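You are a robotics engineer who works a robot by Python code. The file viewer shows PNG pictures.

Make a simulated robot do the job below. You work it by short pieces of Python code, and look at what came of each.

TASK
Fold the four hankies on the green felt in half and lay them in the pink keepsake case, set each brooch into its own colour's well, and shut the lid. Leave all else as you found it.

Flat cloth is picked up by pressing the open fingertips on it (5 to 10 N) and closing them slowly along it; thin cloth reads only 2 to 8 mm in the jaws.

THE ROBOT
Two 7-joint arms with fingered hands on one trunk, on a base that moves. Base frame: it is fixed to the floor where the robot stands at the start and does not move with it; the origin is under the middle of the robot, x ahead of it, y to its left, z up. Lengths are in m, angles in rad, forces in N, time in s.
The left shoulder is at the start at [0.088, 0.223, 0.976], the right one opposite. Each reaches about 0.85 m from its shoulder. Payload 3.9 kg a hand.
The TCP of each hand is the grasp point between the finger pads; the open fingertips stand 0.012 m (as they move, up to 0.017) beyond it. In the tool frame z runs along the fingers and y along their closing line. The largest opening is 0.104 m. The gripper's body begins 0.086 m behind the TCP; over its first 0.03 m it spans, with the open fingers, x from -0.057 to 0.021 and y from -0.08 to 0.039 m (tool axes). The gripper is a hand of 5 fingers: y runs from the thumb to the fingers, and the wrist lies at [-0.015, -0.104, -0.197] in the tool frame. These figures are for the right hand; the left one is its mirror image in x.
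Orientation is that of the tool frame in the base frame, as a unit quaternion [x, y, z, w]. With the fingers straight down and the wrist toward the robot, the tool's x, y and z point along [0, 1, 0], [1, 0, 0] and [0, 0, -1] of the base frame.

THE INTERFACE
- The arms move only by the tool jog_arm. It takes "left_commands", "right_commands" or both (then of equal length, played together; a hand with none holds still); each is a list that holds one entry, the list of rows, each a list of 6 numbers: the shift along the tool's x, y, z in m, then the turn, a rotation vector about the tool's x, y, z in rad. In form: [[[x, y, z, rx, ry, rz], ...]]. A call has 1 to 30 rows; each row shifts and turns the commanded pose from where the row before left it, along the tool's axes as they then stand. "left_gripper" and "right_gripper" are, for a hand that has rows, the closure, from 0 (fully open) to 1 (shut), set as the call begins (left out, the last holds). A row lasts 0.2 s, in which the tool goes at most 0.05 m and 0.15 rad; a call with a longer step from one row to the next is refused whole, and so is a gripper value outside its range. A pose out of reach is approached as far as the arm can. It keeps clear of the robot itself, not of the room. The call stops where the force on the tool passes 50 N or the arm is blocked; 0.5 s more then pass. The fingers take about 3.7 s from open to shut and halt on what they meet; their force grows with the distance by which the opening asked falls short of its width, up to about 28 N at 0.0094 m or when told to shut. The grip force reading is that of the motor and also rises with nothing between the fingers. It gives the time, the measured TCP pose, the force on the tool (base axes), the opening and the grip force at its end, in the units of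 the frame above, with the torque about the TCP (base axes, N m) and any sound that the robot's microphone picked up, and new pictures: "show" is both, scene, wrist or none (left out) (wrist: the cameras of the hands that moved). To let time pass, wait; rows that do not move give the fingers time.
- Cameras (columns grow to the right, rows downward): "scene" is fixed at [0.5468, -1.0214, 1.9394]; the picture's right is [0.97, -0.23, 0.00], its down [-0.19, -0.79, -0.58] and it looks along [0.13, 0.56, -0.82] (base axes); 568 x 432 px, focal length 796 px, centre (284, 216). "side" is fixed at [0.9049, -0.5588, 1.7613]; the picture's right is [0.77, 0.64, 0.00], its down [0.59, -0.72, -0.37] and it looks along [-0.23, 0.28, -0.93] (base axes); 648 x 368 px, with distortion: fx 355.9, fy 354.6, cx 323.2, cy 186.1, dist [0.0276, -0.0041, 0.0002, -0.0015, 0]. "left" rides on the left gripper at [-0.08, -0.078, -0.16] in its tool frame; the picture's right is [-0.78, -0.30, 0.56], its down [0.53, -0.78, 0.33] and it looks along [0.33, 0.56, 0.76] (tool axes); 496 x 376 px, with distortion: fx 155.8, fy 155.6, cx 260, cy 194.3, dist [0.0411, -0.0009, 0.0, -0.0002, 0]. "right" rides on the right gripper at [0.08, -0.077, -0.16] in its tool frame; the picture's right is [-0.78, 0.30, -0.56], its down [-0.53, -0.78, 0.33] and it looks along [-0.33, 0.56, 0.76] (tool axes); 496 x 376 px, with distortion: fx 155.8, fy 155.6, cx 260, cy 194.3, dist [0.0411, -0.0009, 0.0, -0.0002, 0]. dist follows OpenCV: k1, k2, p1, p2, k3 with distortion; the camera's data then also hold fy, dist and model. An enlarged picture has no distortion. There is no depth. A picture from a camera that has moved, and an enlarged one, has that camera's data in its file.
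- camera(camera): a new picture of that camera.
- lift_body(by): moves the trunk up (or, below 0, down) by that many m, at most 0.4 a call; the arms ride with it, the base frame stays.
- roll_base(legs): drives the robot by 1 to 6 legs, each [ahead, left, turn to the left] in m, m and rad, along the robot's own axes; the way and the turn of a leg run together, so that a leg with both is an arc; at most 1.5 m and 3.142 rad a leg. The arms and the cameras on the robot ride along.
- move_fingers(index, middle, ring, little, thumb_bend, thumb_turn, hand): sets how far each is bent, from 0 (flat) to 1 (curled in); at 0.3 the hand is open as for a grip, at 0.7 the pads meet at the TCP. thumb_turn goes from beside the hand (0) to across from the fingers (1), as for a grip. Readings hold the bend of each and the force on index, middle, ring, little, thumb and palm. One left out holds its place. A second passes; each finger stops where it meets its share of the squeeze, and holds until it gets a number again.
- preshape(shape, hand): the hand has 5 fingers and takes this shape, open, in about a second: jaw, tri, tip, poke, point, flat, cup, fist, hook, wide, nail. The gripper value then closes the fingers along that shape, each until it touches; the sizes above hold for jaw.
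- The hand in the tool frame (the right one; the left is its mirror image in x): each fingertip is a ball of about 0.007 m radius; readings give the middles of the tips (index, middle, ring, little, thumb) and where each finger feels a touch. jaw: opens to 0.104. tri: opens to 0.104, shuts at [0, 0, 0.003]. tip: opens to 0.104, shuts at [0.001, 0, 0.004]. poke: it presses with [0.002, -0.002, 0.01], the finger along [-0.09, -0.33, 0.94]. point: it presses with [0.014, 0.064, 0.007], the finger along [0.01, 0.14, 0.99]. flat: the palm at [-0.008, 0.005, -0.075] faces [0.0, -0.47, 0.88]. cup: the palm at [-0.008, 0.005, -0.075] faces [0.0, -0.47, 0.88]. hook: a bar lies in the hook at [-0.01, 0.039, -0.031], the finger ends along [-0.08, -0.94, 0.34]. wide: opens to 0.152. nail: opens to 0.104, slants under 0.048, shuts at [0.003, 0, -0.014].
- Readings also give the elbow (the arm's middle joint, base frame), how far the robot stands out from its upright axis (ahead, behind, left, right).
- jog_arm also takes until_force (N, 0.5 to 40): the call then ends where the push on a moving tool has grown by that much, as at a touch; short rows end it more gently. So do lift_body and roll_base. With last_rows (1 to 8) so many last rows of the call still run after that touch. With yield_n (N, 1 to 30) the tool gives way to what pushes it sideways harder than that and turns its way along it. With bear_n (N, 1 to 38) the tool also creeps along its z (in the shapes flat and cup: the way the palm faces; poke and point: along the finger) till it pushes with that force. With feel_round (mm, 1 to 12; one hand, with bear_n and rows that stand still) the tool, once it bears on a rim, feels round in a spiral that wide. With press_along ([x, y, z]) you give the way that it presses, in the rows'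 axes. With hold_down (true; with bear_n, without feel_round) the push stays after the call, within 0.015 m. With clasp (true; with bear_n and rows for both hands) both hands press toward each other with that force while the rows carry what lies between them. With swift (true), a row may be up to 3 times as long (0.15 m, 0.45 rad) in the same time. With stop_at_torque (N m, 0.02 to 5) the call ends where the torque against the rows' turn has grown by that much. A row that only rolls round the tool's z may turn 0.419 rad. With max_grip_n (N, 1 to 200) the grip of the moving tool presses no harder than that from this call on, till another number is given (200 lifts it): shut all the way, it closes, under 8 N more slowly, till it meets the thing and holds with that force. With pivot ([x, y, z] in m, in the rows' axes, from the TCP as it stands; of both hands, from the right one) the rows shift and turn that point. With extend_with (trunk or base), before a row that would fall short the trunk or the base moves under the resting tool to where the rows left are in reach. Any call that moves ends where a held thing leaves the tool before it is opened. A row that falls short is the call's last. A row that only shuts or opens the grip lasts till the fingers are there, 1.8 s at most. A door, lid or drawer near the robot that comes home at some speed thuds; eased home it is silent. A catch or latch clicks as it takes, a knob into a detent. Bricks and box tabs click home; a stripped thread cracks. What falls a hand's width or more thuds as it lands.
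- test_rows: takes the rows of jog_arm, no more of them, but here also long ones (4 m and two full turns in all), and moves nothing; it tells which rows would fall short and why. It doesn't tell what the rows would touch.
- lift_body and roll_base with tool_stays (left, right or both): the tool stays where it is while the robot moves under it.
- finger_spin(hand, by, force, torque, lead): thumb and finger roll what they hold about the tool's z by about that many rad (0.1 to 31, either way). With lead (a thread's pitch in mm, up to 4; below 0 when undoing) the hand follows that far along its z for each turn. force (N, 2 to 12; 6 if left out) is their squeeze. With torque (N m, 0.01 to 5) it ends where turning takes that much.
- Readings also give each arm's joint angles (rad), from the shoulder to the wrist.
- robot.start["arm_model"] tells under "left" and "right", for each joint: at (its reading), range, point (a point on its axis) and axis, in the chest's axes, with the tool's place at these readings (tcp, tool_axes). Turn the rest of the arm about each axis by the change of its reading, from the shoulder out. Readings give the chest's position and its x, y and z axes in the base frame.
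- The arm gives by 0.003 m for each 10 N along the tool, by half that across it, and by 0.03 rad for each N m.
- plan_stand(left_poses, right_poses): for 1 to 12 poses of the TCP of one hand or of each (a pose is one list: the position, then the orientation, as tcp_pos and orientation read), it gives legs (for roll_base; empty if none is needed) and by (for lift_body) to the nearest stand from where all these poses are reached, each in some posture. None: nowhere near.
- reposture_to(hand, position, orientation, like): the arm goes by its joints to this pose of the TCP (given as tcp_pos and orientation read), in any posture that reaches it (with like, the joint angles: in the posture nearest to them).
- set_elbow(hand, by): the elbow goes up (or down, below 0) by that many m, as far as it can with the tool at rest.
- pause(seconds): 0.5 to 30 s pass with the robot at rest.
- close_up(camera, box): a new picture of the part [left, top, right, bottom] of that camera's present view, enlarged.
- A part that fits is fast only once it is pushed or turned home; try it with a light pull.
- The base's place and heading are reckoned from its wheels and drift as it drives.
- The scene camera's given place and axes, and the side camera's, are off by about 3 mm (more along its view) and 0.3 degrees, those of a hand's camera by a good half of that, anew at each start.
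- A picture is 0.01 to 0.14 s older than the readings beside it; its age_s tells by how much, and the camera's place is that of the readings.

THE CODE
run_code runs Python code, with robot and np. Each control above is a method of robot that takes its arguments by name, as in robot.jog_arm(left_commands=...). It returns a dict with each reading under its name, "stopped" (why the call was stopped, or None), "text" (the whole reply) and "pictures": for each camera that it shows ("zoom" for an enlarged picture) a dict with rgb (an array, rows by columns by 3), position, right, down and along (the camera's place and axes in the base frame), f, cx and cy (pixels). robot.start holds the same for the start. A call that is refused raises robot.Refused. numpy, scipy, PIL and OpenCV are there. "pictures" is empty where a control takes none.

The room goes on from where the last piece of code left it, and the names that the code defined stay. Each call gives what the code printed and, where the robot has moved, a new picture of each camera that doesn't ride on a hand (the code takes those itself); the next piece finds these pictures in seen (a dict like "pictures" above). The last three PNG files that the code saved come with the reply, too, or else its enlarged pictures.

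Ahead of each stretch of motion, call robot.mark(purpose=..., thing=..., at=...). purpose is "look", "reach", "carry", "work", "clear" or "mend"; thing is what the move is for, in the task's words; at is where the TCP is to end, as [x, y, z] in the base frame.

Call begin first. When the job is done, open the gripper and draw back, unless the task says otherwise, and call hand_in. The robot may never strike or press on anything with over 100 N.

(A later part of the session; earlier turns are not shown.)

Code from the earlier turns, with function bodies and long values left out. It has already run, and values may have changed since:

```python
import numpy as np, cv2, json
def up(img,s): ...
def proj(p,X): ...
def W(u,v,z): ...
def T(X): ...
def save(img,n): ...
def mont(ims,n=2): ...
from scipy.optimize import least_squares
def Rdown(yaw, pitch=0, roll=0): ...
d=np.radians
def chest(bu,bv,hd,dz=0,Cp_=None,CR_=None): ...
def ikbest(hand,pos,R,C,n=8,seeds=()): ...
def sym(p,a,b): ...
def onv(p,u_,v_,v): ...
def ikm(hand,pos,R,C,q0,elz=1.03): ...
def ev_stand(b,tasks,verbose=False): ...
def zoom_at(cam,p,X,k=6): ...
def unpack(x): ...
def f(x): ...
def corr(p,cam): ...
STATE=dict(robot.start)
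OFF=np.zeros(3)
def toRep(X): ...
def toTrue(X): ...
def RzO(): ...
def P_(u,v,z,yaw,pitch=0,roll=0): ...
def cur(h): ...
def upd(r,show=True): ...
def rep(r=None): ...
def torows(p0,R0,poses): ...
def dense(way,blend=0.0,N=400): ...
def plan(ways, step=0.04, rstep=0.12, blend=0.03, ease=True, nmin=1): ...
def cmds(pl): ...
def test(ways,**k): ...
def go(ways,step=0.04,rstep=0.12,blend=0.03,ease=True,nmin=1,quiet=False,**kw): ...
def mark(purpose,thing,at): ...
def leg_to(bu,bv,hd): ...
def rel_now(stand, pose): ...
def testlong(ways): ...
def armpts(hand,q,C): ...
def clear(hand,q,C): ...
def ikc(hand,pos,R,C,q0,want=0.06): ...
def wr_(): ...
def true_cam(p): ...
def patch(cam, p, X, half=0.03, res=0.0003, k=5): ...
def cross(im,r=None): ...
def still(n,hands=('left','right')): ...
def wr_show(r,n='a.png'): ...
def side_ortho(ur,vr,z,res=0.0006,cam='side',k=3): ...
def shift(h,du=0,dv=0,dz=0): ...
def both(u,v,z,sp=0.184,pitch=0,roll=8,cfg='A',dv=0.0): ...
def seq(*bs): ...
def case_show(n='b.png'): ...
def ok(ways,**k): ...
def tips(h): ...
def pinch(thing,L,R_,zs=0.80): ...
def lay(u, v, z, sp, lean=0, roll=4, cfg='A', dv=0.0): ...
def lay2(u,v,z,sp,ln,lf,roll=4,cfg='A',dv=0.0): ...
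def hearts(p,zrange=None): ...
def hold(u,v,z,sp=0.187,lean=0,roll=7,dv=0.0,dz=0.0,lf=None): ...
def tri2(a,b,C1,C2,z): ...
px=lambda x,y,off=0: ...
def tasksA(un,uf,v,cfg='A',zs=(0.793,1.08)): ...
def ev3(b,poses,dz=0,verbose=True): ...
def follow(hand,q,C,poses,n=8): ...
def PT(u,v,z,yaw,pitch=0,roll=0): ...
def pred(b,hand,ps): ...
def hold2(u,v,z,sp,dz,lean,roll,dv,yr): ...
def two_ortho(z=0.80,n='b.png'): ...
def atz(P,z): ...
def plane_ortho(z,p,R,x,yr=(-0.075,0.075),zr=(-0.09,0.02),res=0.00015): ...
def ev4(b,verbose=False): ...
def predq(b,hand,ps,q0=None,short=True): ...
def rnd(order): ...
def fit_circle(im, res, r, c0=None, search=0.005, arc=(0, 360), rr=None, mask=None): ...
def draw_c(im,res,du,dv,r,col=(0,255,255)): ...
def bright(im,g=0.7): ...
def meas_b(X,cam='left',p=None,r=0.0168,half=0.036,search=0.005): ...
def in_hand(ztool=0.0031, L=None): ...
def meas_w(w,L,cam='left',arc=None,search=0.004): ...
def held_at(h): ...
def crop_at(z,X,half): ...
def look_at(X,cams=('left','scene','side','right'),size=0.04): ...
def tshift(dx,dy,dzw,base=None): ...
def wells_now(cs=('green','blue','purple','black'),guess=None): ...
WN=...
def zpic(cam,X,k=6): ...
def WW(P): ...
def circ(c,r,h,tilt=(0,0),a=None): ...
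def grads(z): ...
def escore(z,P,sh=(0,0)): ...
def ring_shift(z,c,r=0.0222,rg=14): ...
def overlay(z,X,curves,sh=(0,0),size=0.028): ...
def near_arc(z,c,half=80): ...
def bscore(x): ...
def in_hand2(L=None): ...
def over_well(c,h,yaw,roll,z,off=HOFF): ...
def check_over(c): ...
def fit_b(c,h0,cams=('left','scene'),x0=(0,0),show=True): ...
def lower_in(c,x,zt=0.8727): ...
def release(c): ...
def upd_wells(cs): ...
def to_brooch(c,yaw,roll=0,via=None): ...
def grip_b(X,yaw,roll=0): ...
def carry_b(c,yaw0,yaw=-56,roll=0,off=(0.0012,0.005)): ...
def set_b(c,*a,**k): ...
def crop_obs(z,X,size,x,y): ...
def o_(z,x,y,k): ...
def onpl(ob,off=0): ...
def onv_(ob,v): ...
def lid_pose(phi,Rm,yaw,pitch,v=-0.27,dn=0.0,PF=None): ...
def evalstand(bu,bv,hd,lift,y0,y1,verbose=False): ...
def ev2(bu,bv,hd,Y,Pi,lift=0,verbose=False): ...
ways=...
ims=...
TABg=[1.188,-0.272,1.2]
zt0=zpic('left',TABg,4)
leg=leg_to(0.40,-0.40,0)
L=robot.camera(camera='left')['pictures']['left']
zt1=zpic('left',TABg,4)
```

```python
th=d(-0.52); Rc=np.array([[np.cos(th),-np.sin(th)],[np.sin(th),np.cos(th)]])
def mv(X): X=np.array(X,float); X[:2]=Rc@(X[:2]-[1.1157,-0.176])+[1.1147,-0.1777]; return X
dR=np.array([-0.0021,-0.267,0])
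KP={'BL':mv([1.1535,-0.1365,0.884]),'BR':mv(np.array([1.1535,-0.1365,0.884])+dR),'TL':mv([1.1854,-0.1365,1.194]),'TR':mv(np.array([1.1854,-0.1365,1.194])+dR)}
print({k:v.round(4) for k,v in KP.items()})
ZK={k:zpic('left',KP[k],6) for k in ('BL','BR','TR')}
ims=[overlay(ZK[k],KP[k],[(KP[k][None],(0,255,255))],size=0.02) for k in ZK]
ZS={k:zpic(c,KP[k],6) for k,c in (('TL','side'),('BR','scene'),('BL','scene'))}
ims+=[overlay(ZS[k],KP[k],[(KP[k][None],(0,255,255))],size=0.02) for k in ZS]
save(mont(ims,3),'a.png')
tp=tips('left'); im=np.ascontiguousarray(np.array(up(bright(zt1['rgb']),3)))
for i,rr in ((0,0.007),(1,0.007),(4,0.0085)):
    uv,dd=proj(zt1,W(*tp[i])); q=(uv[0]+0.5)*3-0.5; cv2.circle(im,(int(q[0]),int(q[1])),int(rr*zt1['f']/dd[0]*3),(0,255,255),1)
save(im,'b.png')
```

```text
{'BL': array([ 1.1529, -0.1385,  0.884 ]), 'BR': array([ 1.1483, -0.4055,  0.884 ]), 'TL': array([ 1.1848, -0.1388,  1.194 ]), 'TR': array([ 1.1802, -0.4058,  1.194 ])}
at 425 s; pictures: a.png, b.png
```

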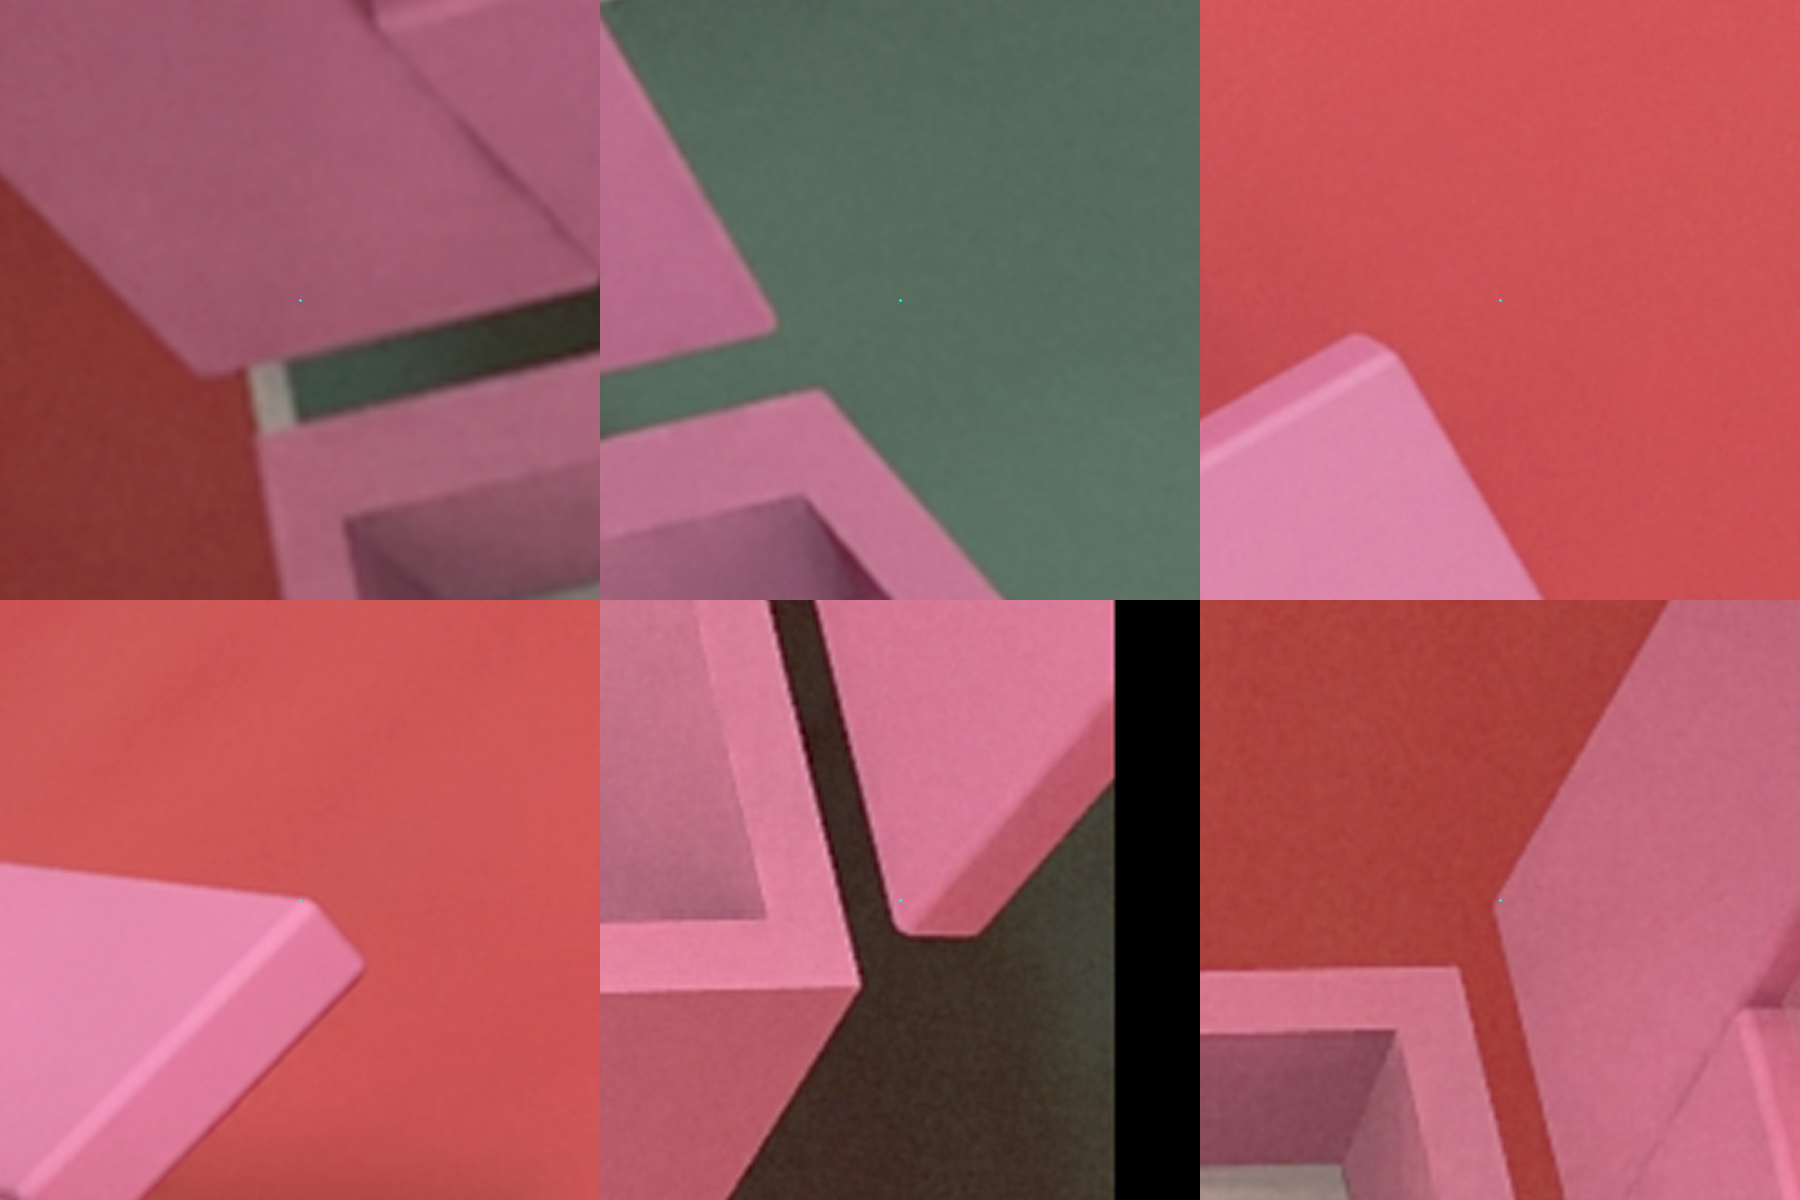

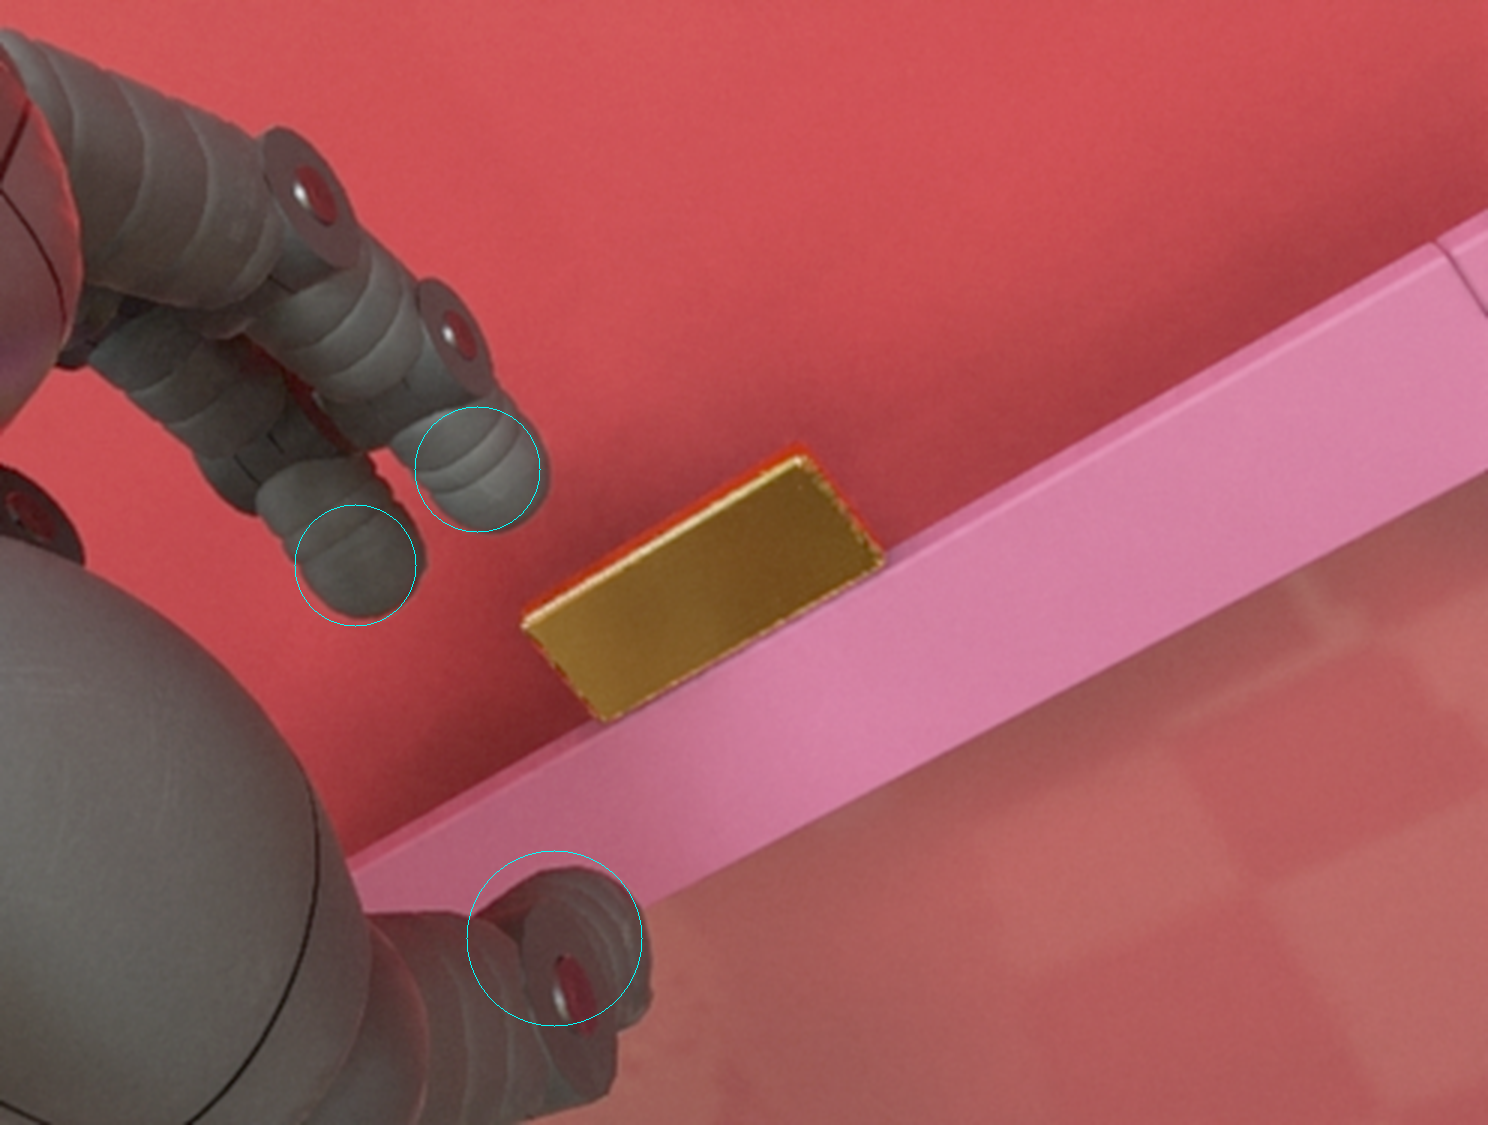

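```python
KP['BR']+=[0,-0.002,0]; KP['TR']+=[0,-0.002,0]
base={'BL':KP['BL'],'BR':KP['BR']-[0,-0.002,0],'TR':KP['TR']-[0,-0.002,0]}
obs={'BL':(200,378),'BR':(177,329),'TR':(194,355)}
obs={k:np.array(crop_obs(ZK[k],base[k],0.02,*obs[k])[1:]) for k in obs}
def f(x): return np.concatenate([(proj(ZK[k],W(*(KP[k]+x)))[0][0]-obs[k]) for k in obs])
s=least_squares(f,np.zeros(3)); print(s.x.round(4),s.fun.round(1))
dX=s.x
A,B,C=[W(*(KP[k]+dX)) for k in ('BL','TL','BR')]; n=np.cross(B-A,C-A); n/=np.linalg.norm(n)
TB={k:onpl(o_(zt1,*xy,3),0.001)-dX for k,xy in (('tipL',(522,625)),('tipR',(803,455)),('baseL',(603,722)),('baseR',(886,562)))}
print({k:v.round(4) for k,v in TB.items()}); DZ=dX[2]
OFF[:2]+=W(dX[0],dX[1],0)[:2]
print(T(toTrue(cur('left')[0])).round(4), 'base',T(toTrue([*STATE['robot x, y, heading'][:2],0])).round(3))
```

```text
[-0.0009  0.0091  0.0006] [-3.9 -5.7  2.1  2.8  0.7  1.1]
{'tipL': array([ 1.186 , -0.2499,  1.2143]), 'tipR': array([ 1.1852, -0.2985,  1.2147]), 'baseL': array([ 1.184 , -0.2499,  1.1946]), 'baseR': array([ 1.1831, -0.2986,  1.1947])}
[ 1.1162 -0.2718  1.2494] base [ 0.405 -0.405  0.   ]
at 425 s; pictures: none, as the robot has not moved
```

```python
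HG=np.array([1.1528,0.8805]); THB=np.array([0,-0.0185,0.003])
PHs=[96,80,64,48,32,16,8,0]
def arc_pose(phi,Y,Pi,RT=(0.3045,0.312,0.319,0.324,0.327,0.329,0.3295,0.3295),PF=None):
    PF=PF or P_
    f=lambda A: float(np.interp(-phi,[-x for x in PHs],A)); yaw,pitch,rt=f(Y),f(Pi),f(RT)
    a=d(phi); m=HG+rt*np.array([-np.cos(a),np.sin(a)])-0.011*np.array([np.sin(a),np.cos(a)])
    R=Rdown(d(yaw),d(pitch),0); X=np.array([m[0],0,m[1]])-T(R@THB)
    return PF(X[0],-0.2735+0.0055*np.cos(a),X[2],yaw,pitch)
Y=[0,-10,-24,-38,-48,-54,-55,-55]; Pi=[-34,-37,-41,-45,-48,-49,-49,-49]
eng=[P_(1.176,-0.274,1.230,0,-34),P_(1.184,-0.274,1.215,0,-34),P_(1.184,-0.274,1.197,0,-34)]
arc=[arc_pose(ph,Y,Pi) for ph in np.linspace(96,0,25)]
for ph in PHs:
    p,R=arc_pose(ph,Y,Pi); a=d(ph); er=np.array([-np.cos(a),np.sin(a)]); nn=np.array([np.sin(a),np.cos(a)])
    o=[]
    for t_ in ([-0.009,0.0175,0.004],[0.009,0.016,0.004],THB,[0.053,0.024,-0.0435],[0.038,0.034,-0.033]):
        X=T(toTrue(p+R@np.array(t_))); o.append((round(float((X[[0,2]]-HG)@er),3),round(float((X[[0,2]]-HG)@nn),3),round(float(X[1]),3)))
    print(ph,T(toTrue(p)).round(3),o)
r=testlong({'left':eng+arc})
bb=T(toTrue([*STATE['robot x, y, heading'][:2],0]))
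C=chest(bb[0],bb[1],d(0.3))
for q,e in follow('left',STATE['left_joint angles'],C,[arc_pose(ph,Y,Pi,PF=PT) for ph in PHs],n=4): print(q.round(2),round(e,3),clear('left',q,C).round(3))
```

```text
96 [ 1.187 -0.274  1.197] [(0.327, 0.017, -0.283), (0.326, 0.016, -0.265), (0.305, -0.011, -0.274), (0.367, -0.008, -0.221), (0.366, 0.006, -0.236)]
80 [ 1.101 -0.273  1.199] [(0.328, 0.02, -0.284), (0.327, 0.021, -0.266), (0.312, -0.011, -0.27), (0.371, 0.015, -0.219), (0.367, 0.026, -0.236)]
64 [ 1.014 -0.271  1.177] [(0.33, 0.019, -0.286), (0.326, 0.024, -0.269), (0.319, -0.011, -0.266), (0.366, 0.037, -0.218), (0.361, 0.043, -0.238)]
48 [ 0.936 -0.27   1.129] [(0.332, 0.017, -0.286), (0.325, 0.024, -0.271), (0.324, -0.011, -0.263), (0.35, 0.054, -0.22), (0.349, 0.055, -0.24)]
32 [ 0.876 -0.269  1.06 ] [(0.332, 0.016, -0.286), (0.321, 0.022, -0.273), (0.327, -0.011, -0.261), (0.33, 0.061, -0.221), (0.332, 0.06, -0.242)]
16 [ 0.839 -0.268  0.977] [(0.33, 0.016, -0.285), (0.316, 0.019, -0.274), (0.329, -0.011, -0.26), (0.309, 0.06, -0.223), (0.313, 0.059, -0.244)]
8 [ 0.831 -0.268  0.931] [(0.327, 0.016, -0.285), (0.312, 0.017, -0.274), (0.329, -0.011, -0.26), (0.299, 0.056, -0.224), (0.303, 0.057, -0.244)]
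0 [ 0.829 -0.268  0.885] [(0.323, 0.016, -0.285), (0.309, 0.014, -0.274), (0.329, -0.011, -0.26), (0.29, 0.052, -0.224), (0.294, 0.052, -0.244)]
TEST: every row is in reach
[ 2.38  0.21 -1.44  0.71  1.11 -1.04  0.58] 0.0 [0.752 0.806 0.176 0.07 ]
[ 2.39  0.53 -1.39  1.3   1.13 -1.09  0.71] 0.0 [0.773 0.837 0.176 0.156]
[ 2.34  0.81 -1.3   1.71  1.25 -0.99  0.69] 0.0 [0.794 0.86  0.176 0.237]
[ 2.21  1.08 -1.23  2.03  1.41 -0.76  0.57] 0.0 [0.807 0.881 0.17  0.303]
[ 2.05  1.33 -1.25  2.27  1.56 -0.48  0.38] 0.0 [0.818 0.888 0.144 0.352]
[ 1.85  1.5  -1.35  2.42  1.8  -0.22 -0.06] 0.0 [0.825 0.888 0.139 0.381]
[ 1.71  1.54 -1.4   2.45  2.06 -0.11 -0.47] 0.0 [0.826 0.888 0.134 0.388]
[ 1.    1.52 -0.87  2.45  2.74 -0.05 -1.31] 0.002 [0.825 0.888 0.088 0.389]
at 425 s; pictures: scene, side
```

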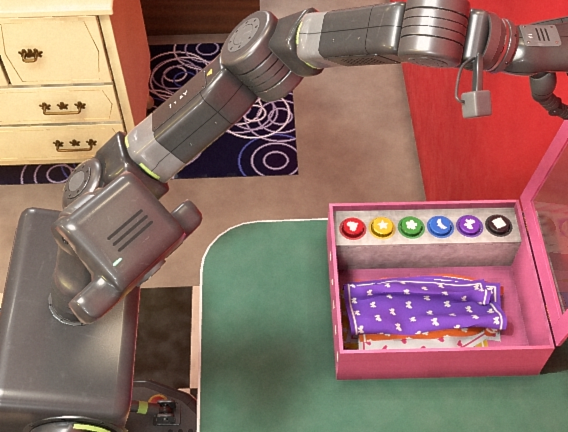

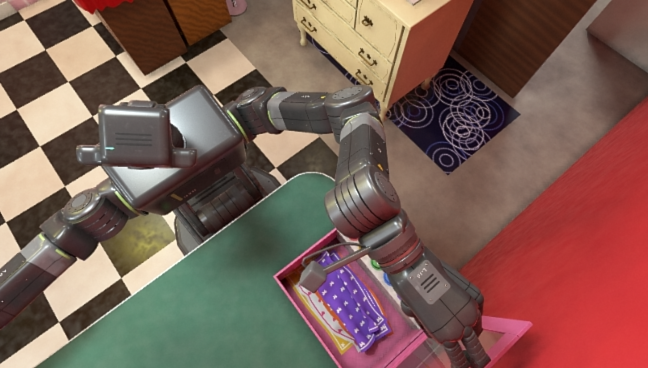

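```python
for Y_,P2 in (([0,-12,-28,-44,-56,-62,-64,-65],[-34,-36,-39,-42,-43,-43,-43,-43]),([0,-12,-28,-46,-60,-68,-70,-72],[-34,-36,-39,-42,-44,-45,-45,-45]),([0,-12,-28,-44,-56,-62,-64,-65],[-34,-36,-38,-39,-39,-39,-39,-39])):
    print(Y_[-1],P2[-1])
    for q,e in follow('left',STATE['left_joint angles'],C,[arc_pose(ph,Y_,P2,PF=PT) for ph in PHs],n=4)[3:]: print('  ',q.round(2),round(e,3),clear('left',q,C)[2].round(3))
```

```text
-65 -43
   [ 2.16  1.06 -1.16  1.94  1.64 -0.79  0.33] 0.0 0.167
   [ 1.95  1.26 -1.11  2.14  1.95 -0.62 -0.02] 0.0 0.136
   [ 1.7   1.42 -1.12  2.3   2.21 -0.45 -0.45] 0.0 0.125
   [ 1.55  1.46 -1.15  2.33  2.37 -0.39 -0.74] 0.0 0.124
   [ 1.39  1.47 -1.16  2.32  2.53 -0.34 -1.05] 0.0 0.096
-72 -45
   [ 2.14  1.05 -1.14  1.92  1.7  -0.79  0.26] 0.0 0.166
   [ 1.87  1.25 -1.04  2.1   2.09 -0.63 -0.19] 0.0 0.128
   [ 1.54  1.39 -0.99  2.23  2.45 -0.53 -0.73] 0.0 0.112
   [ 1.38  1.43 -1.    2.25  2.6  -0.49 -1.01] 0.0 0.11
   [ 1.24  1.42 -1.01  2.23  2.71 -0.5  -1.26] 0.0 0.093
-65 -39
   [ 2.18  1.03 -1.16  1.9   1.67 -0.86  0.31] 0.0 0.169
   [ 1.98  1.23 -1.11  2.11  1.94 -0.72  0.01] 0.0 0.141
   [ 1.76  1.39 -1.14  2.28  2.11 -0.54 -0.32] 0.0 0.125
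   [ 1.63  1.44 -1.18  2.32  2.21 -0.46 -0.55] 0.0 0.122
   [ 1.5   1.45 -1.22  2.32  2.31 -0.39 -0.79] 0.0 0.102
at 425 s; pictures: none, as the robot has not moved
```

```python
Y=[0,-12,-28,-44,-55,-61,-63,-64]; Pi=[-34,-36,-39,-41,-42,-42,-42,-42]
mark('reach','lid',eng[-1][0])
r=go({'left':eng},step=0.018,blend=0.008,left_gripper=0.75)
print(tips('left').round(4))
z=zpic('left',TABg,4); zr=zpic('right',TABg,6)
up(np.hstack([bright(z['rgb'][:370]),bright(zr['rgb'][:370])]),2).save('a.png')
```

```text
t 427.6 stopped: None
   left joints allow a turn about the tool's z of: [0.698, -0.698]
   left [ 1.1844 -0.2731  1.1968] yaw -0.2 z [ 0.557  0.    -0.831] F [ 0.4 -0.3  0.2] gap 0.0245 grip 0.1 ff [0.0, 0.1, 0.0, 0.0, 0.1, 0.0]
       q [ 2.37  0.24 -1.41  0.76  1.08 -1.07  0.59] el [ 0.77 -0.13  1.14]
   right [ 0.8592 -0.7546  0.9684] yaw 69.9 z [ 0.002  0.002 -1.   ] F [ 0.1  0.1 -0.2] gap 0.0354 grip 0.0 ff [0.0, 0.1, 0.1, 0.0, 0.0, 0.0]
       q [ 2.25  1.3  -1.44  1.66  2.19 -1.59 -0.7 ] el [ 0.58 -0.94  1.02]
[[ 1.2027 -0.2829  1.2053]
 [ 1.203  -0.2643  1.2042]
 [ 1.1481 -0.2472  1.2384]
 [ 1.1434 -0.2366  1.2435]
 [ 1.169  -0.2737  1.1827]]
at 428 s; pictures: scene, side, a.png
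```

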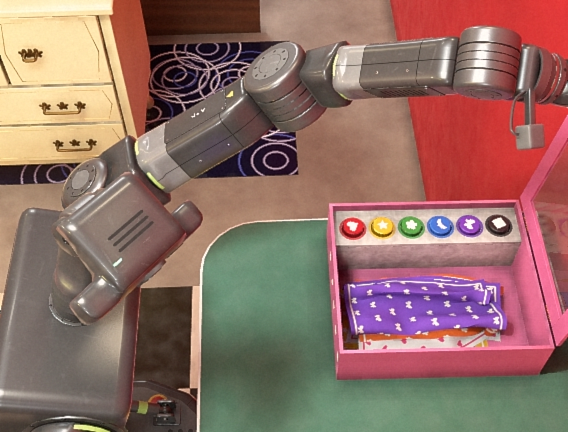

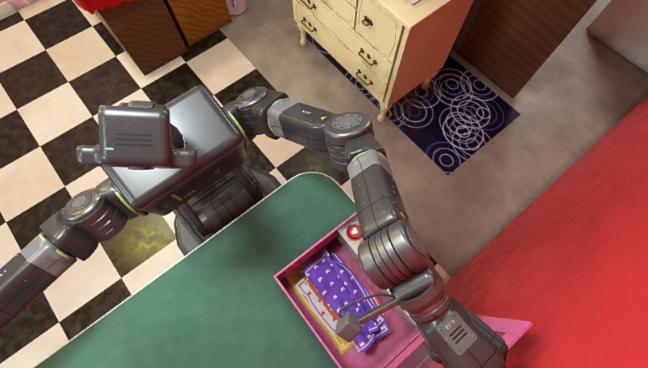

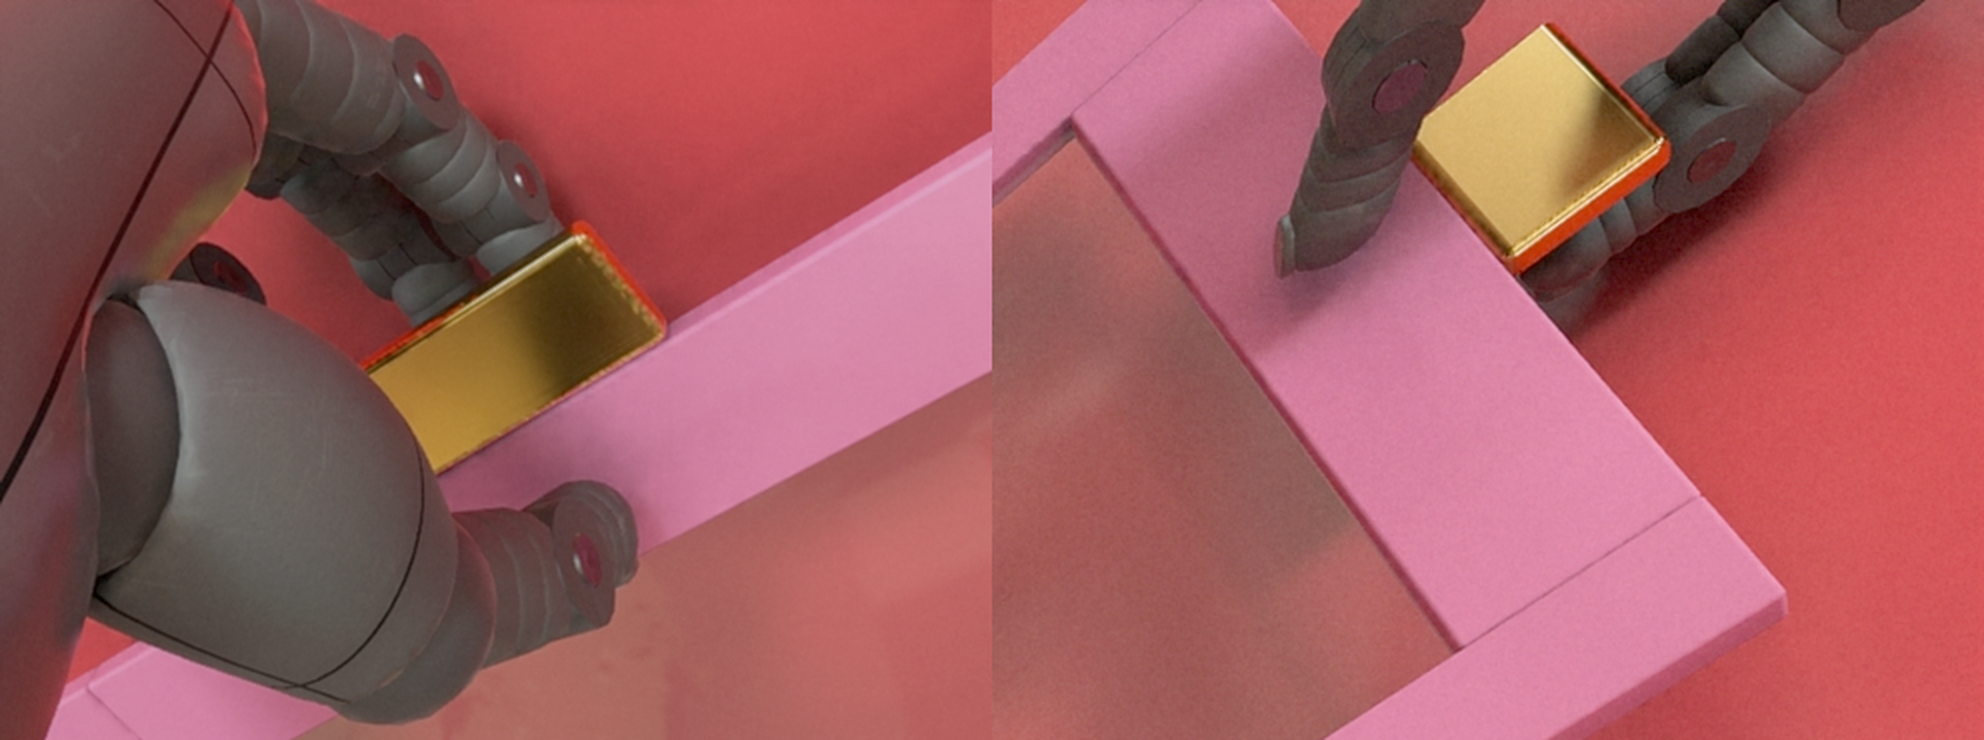

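```python
THB=np.array([0,-0.0197,0.003])
def lid_state():
    # lid angle from the left edge in the right hand's / side camera is rough; give the case's place and the forces
    pc=robot.camera(camera='scene')['pictures']['scene']
    X=mv([0.8385,-0.1326,0.875]); z=corr(zoom_at('scene',pc,W(*X),6),'scene')
    return overlay(z,X,[(X[None],(0,255,255))],size=0.02)
im0=lid_state()
mark('work','lid',arc_pose(0,Y,Pi)[0])
r=go({'left':[arc_pose(ph,Y,Pi) for ph in (92,88)]},step=0.008,blend=0.004,left_gripper=0.79)
print(STATE['left_touch'])
z=zpic('left',T(toTrue(cur('left')[0])),4); zr=zpic('right',T(toTrue(cur('left')[0])),6)
save(np.hstack([im0,lid_state()]),'b.png')
up(np.hstack([bright(z['rgb'][:370]),bright(zr['rgb'][:370])]),2).save('a.png')
```

```text
t 429.1 stopped: None
   left joints allow a turn about the tool's z of: [0.873, -1.222]
   left [ 1.1457 -0.2735  1.2022] yaw -6.1 z [ 0.573 -0.059 -0.817] F [ 0.5 -0.2  0.4] gap 0.0226 grip 0.1 ff [0.0, 0.0, 0.0, 0.0, 0.0, 0.1]
       q [ 2.39  0.4  -1.4   1.04  1.13 -1.08  0.63] el [ 0.75 -0.08  1.14]
   right [ 0.859  -0.7544  0.9685] yaw 69.9 z [ 0.002  0.002 -1.   ] F [ 0.1  0.  -0.2] gap 0.0354 grip 0.1 ff [0.0, 0.0, 0.1, 0.0, 0.0, 0.1]
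       q [ 2.25  1.3  -1.44  1.66  2.19 -1.59 -0.7 ] el [ 0.58 -0.94  1.02]
[[-0.0136, 0.0265, 0.0114], None, None, None, [0.0016, -0.0354, 0.0006]]
at 429 s; pictures: scene, side, b.png, a.png
```

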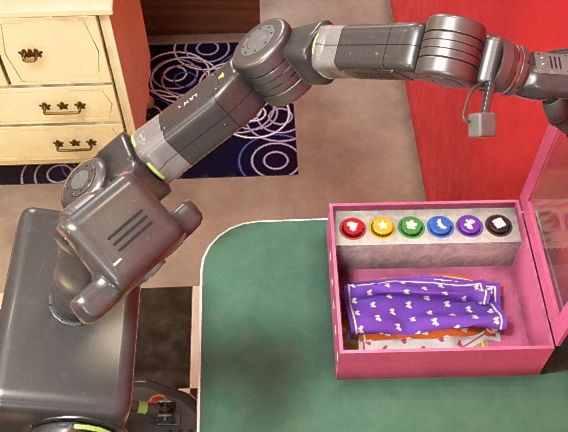

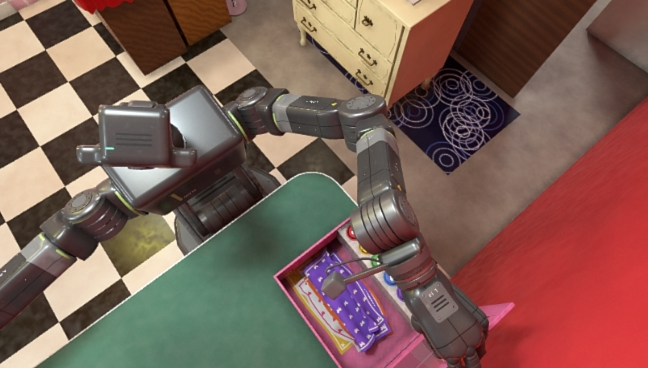

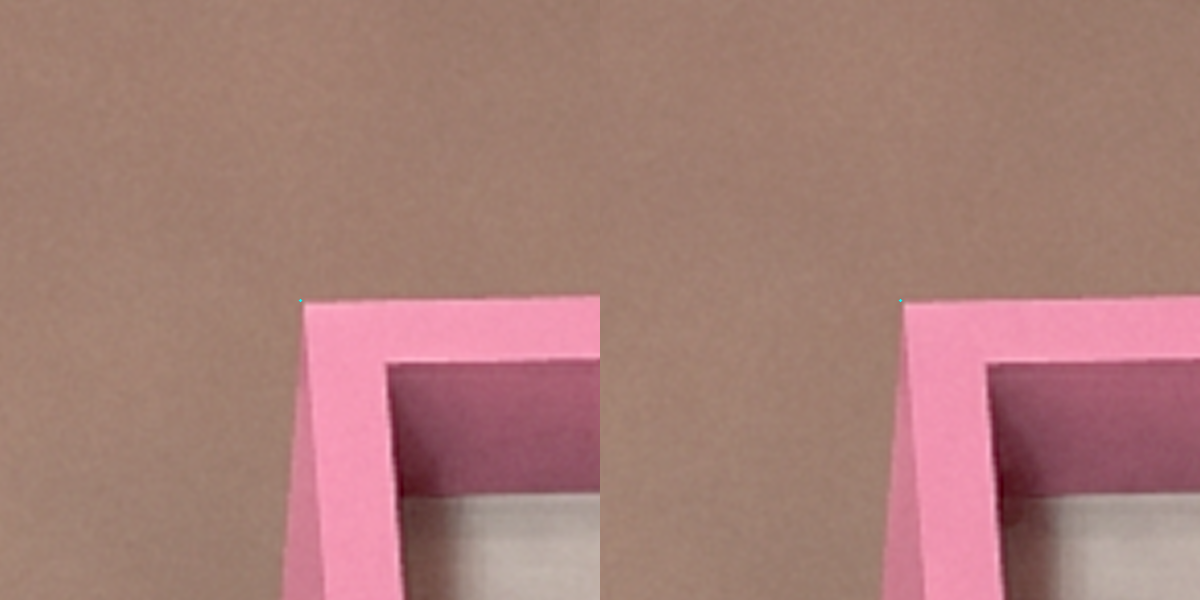

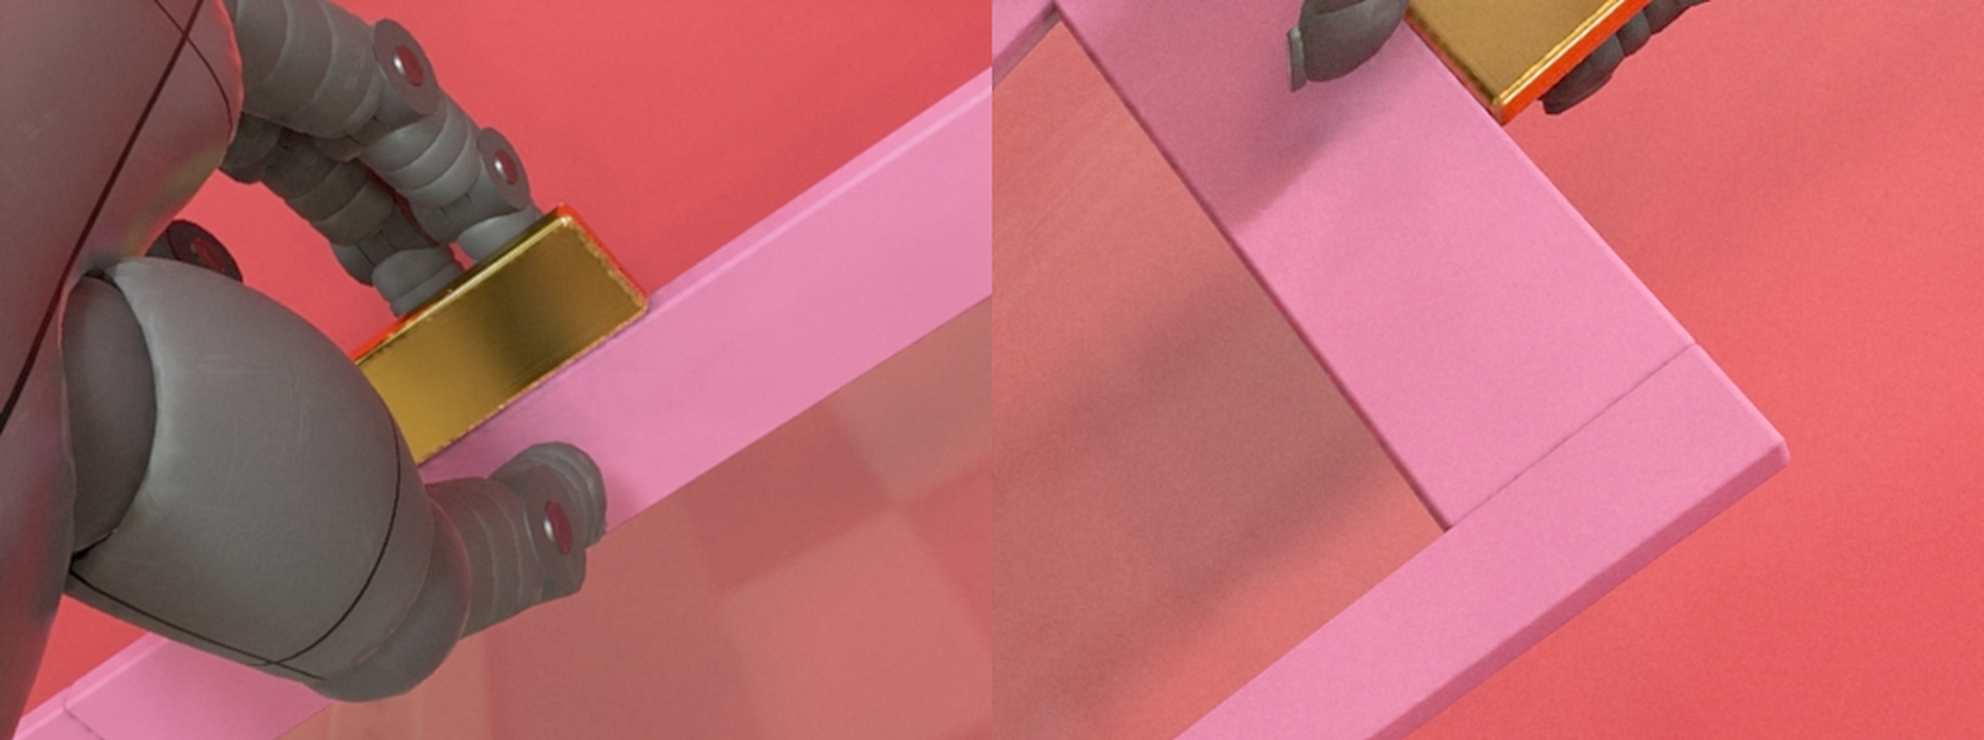

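```python
ways={'left':[arc_pose(ph,Y,Pi) for ph in np.arange(86,19,-2.)]}
if ok(ways,step=0.016,blend=0.002):
    r=go(ways,step=0.016,blend=0.002)
    print(r.get('left_touch'),tips('left').round(4))
    Xc=T(toTrue(cur('left')[0]))
    save(mont(look_at(Xc,('left','scene','right','side'),0.045),2),'a.png')
```

```text
t 435.6 stopped: None
   left joints allow a turn about the tool's z of: [3.316, 0.0]
   left [ 0.8469 -0.2705  0.9967] yaw -59.3 z [ 0.339 -0.58  -0.741] F [-0.2 -0.1  0.2] gap 0.0221 grip 0.0 ff [0.1, 0.0, 0.1, 0.0, 0.3, 0.0]
       q [ 1.77  1.4  -1.11  2.28  2.07 -0.5  -0.24] el [0.56 0.14 0.98]
   right [ 0.859  -0.7538  0.9686] yaw 69.9 z [ 0.002  0.002 -1.   ] F [-0.   0.2 -0.3] gap 0.0354 grip 0.0 ff [0.0, 0.1, 0.0, 0.0, 0.1, 0.1]
       q [ 2.25  1.3  -1.44  1.65  2.19 -1.59 -0.7 ] el [ 0.58 -0.94  1.02]
[None, None, None, None, [0.0037, -0.02, -0.019]] [[ 0.8467 -0.2887  1.0064]
 [ 0.8621 -0.2801  1.006 ]
 [ 0.8479 -0.2211  1.0324]
 [ 0.8541 -0.211   1.0364]
 [ 0.8409 -0.2606  0.982 ]]
at 436 s; pictures: scene, side, a.png
```

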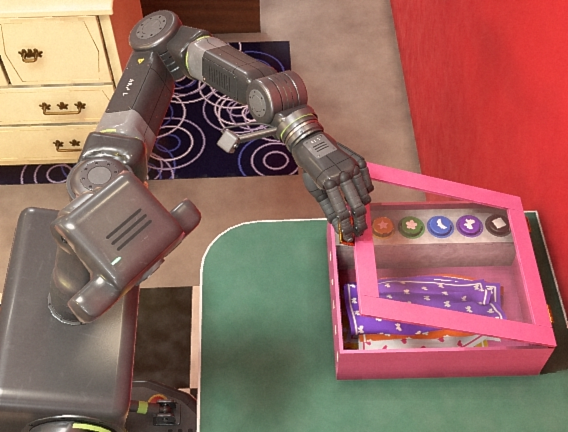

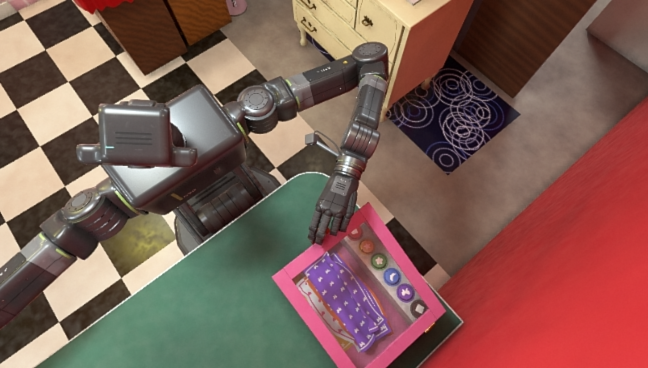

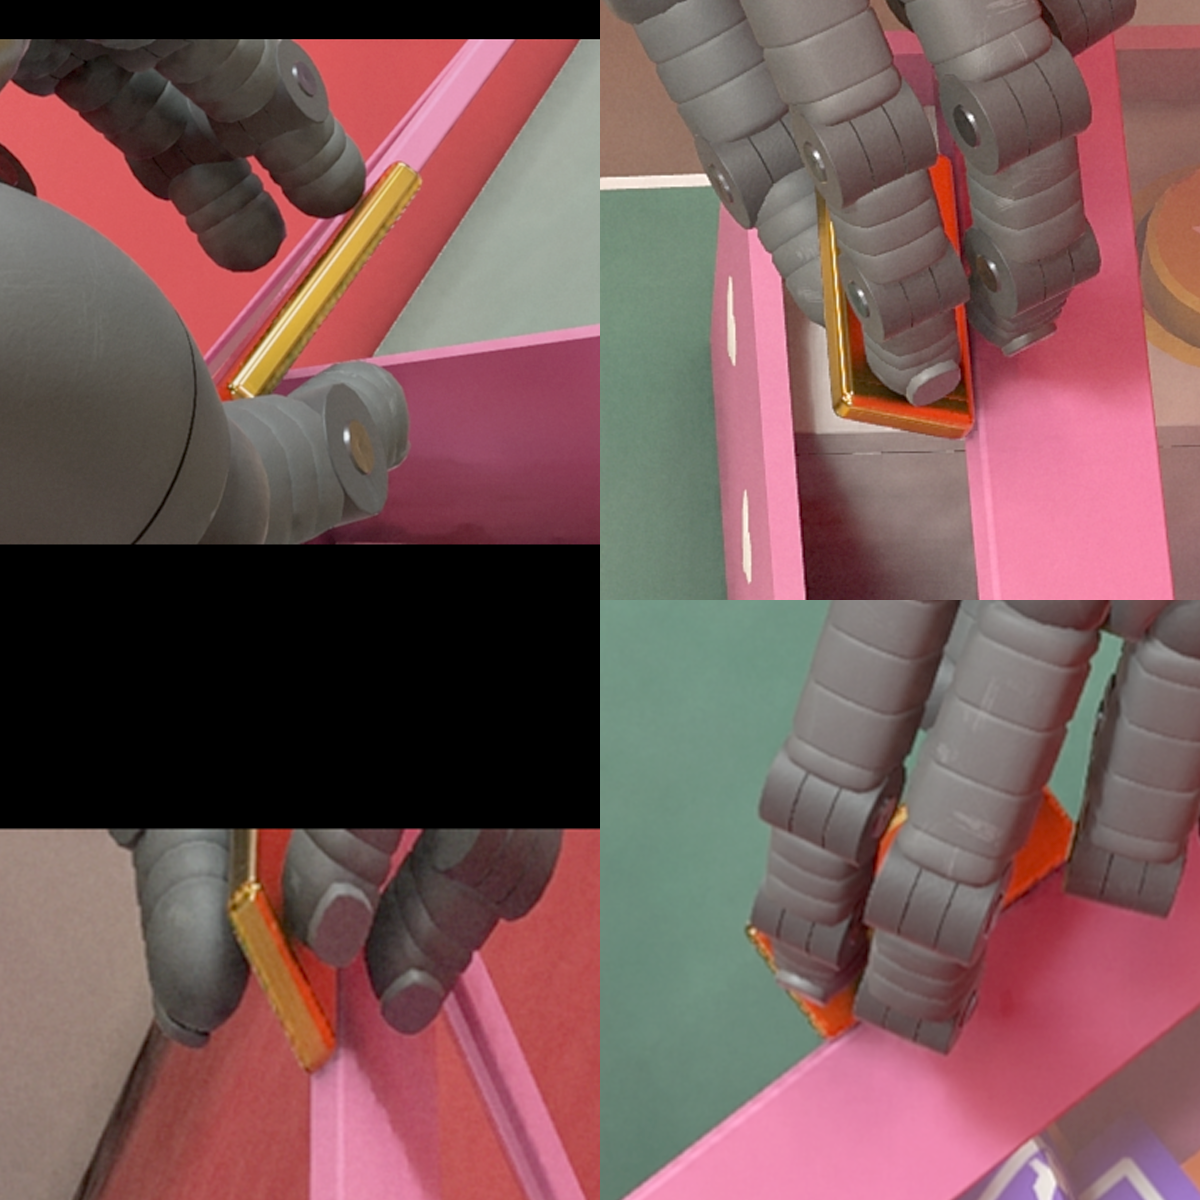

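```python
tp=tips('left'); ims=[]
for cam in ('scene','side'):
    z=zpic(cam,Xc); cv=[]
    for i,rr in ((0,0.0072),(1,0.0072),(4,0.0085)):
        a=np.radians(np.arange(0,360,12.)); cv.append((tp[i]+rr*(np.cos(a)[:,None]*T(z['right'])+np.sin(a)[:,None]*T(z['down'])),(0,255,255)))
    ims.append(overlay(z,Xc,cv,size=0.04))
NL,NR=mv([0.8385,-0.1326,0.875]),mv([0.8351,-0.4017,0.875]); print(NL,NR,'wall at thumb',np.interp(-0.26,[NR[1],NL[1]],[NR[0],NL[0]]))
ims.append(lid_state())
save(np.hstack(ims),'a.png')
for ph in (10,4,0,-1.3):
    p,R=arc_pose(ph,Y,Pi); print(ph,T(toTrue(p)).round(4),T(toTrue(p+np.array(STATE['left_fingertips'])@R.T))[[0,1,4]].round(4).tolist())
```

```text
[ 0.8379 -0.1318  0.875 ] [ 0.8321 -0.4008  0.875 ] wall at thumb 0.8351213664205912
10 [ 0.8324 -0.2681  0.9423] [[0.8312, -0.2862, 0.9519], [0.8471, -0.2784, 0.9516], [0.827, -0.2577, 0.9276]]
4 [ 0.829  -0.268   0.9079] [[0.8275, -0.2862, 0.9175], [0.8435, -0.2786, 0.9172], [0.8238, -0.2576, 0.8932]]
0 [ 0.8288 -0.268   0.8849] [[0.8272, -0.2861, 0.8945], [0.8433, -0.2787, 0.8942], [0.8237, -0.2575, 0.8702]]
-1.3 [ 0.8292 -0.268   0.8774] [[0.8276, -0.2861, 0.887], [0.8436, -0.2787, 0.8867], [0.8241, -0.2575, 0.8628]]
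at 436 s; pictures: a.png
```

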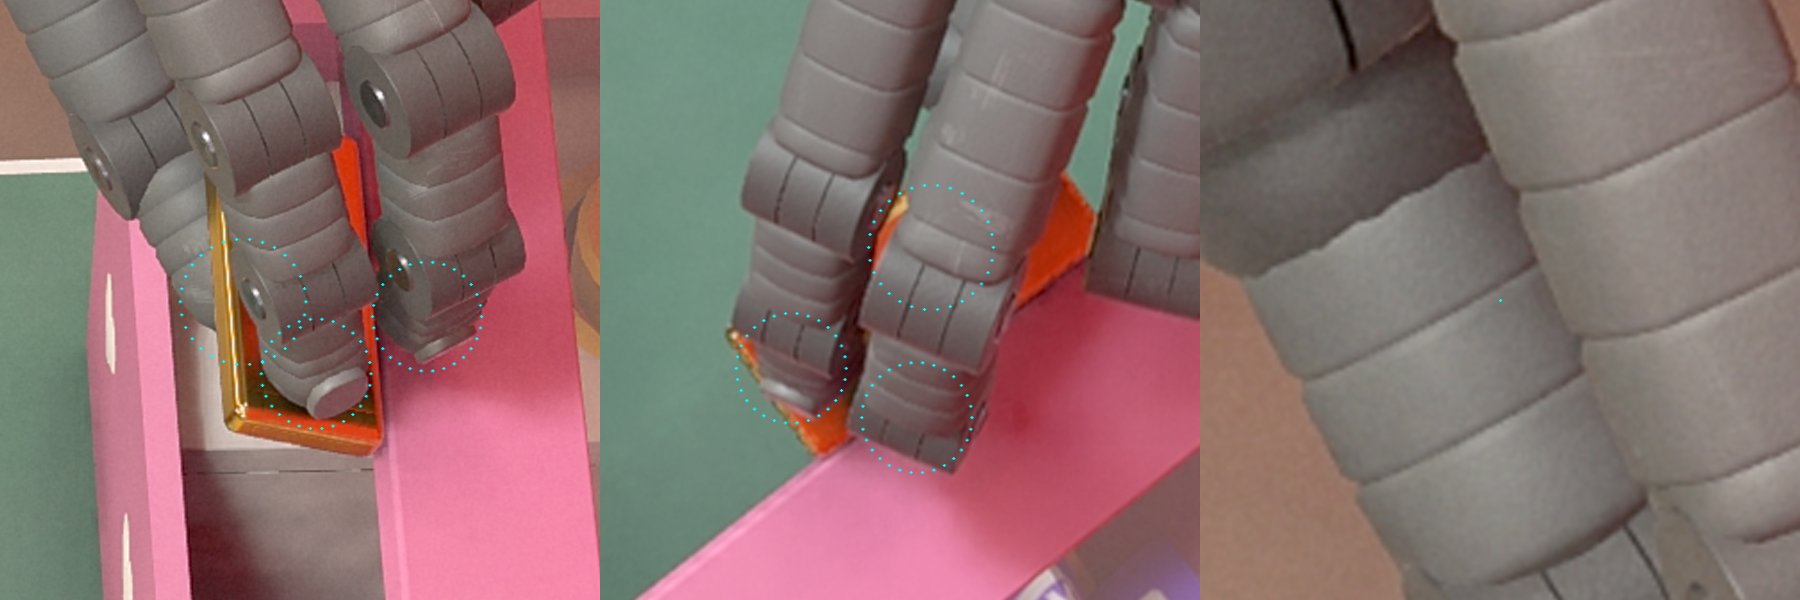

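```python
phs=[18.8,16.5,14,11.5,9,6.8,5,3.5,2.3,1.4,0.7,0.1,-0.4,-0.75]
pl={'left':[arc_pose(ph,Y,Pi) for ph in phs]}
t_=robot.test_rows(**cmds(pl))['text']; print(t_[:60])
if t_.startswith('every row'):
    r=upd(robot.jog_arm(**cmds(pl)))
    print(r.get('left_touch'),tips('left').round(4))
    Xc=T(toTrue(cur('left')[0]))
    ims=look_at(Xc,('left','scene','right'),0.045)+look_at([0.84,-0.40,0.877],('left','scene','right'),0.03)
    save(mont(ims,3),'a.png')
```

```text
every row is in reach
left fingertips at the last pose, as n
t 438.9 stopped: None
   left joints allow a turn about the tool's z of: [3.316, 0.0]
   left [ 0.8287 -0.2681  0.8815] yaw -63.6 z [ 0.296 -0.605 -0.739] F [-2.4  2.2  0.5] gap 0.024 grip 5.9 ff [2.1, 3.8, 0.1, 0.1, 6.8, 0.0]
       q [ 1.37  1.48 -1.14  2.34  2.47 -0.32 -0.99] el [0.53 0.14 0.96]
   right [ 0.8589 -0.7533  0.9689] yaw 69.9 z [ 0.002  0.002 -1.   ] F [ 0.1  0.1 -0.2] gap 0.0354 grip 0.1 ff [0.0, 0.0, 0.0, 0.0, 0.0, 0.1]
       q [ 2.25  1.3  -1.44  1.65  2.19 -1.59 -0.7 ] el [ 0.58 -0.94  1.02]
[[-0.01, 0.0142, 0.0087], [0.0051, 0.0156, 0.0109], None, None, [-0.0012, -0.0212, -0.0149]] [[ 0.8274 -0.2852  0.8894]
 [ 0.8432 -0.2793  0.891 ]
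 [ 0.8316 -0.2166  0.9215]
 [ 0.8392 -0.2072  0.9255]
 [ 0.8235 -0.2577  0.8668]]
at 439 s; pictures: scene, side, a.png
```

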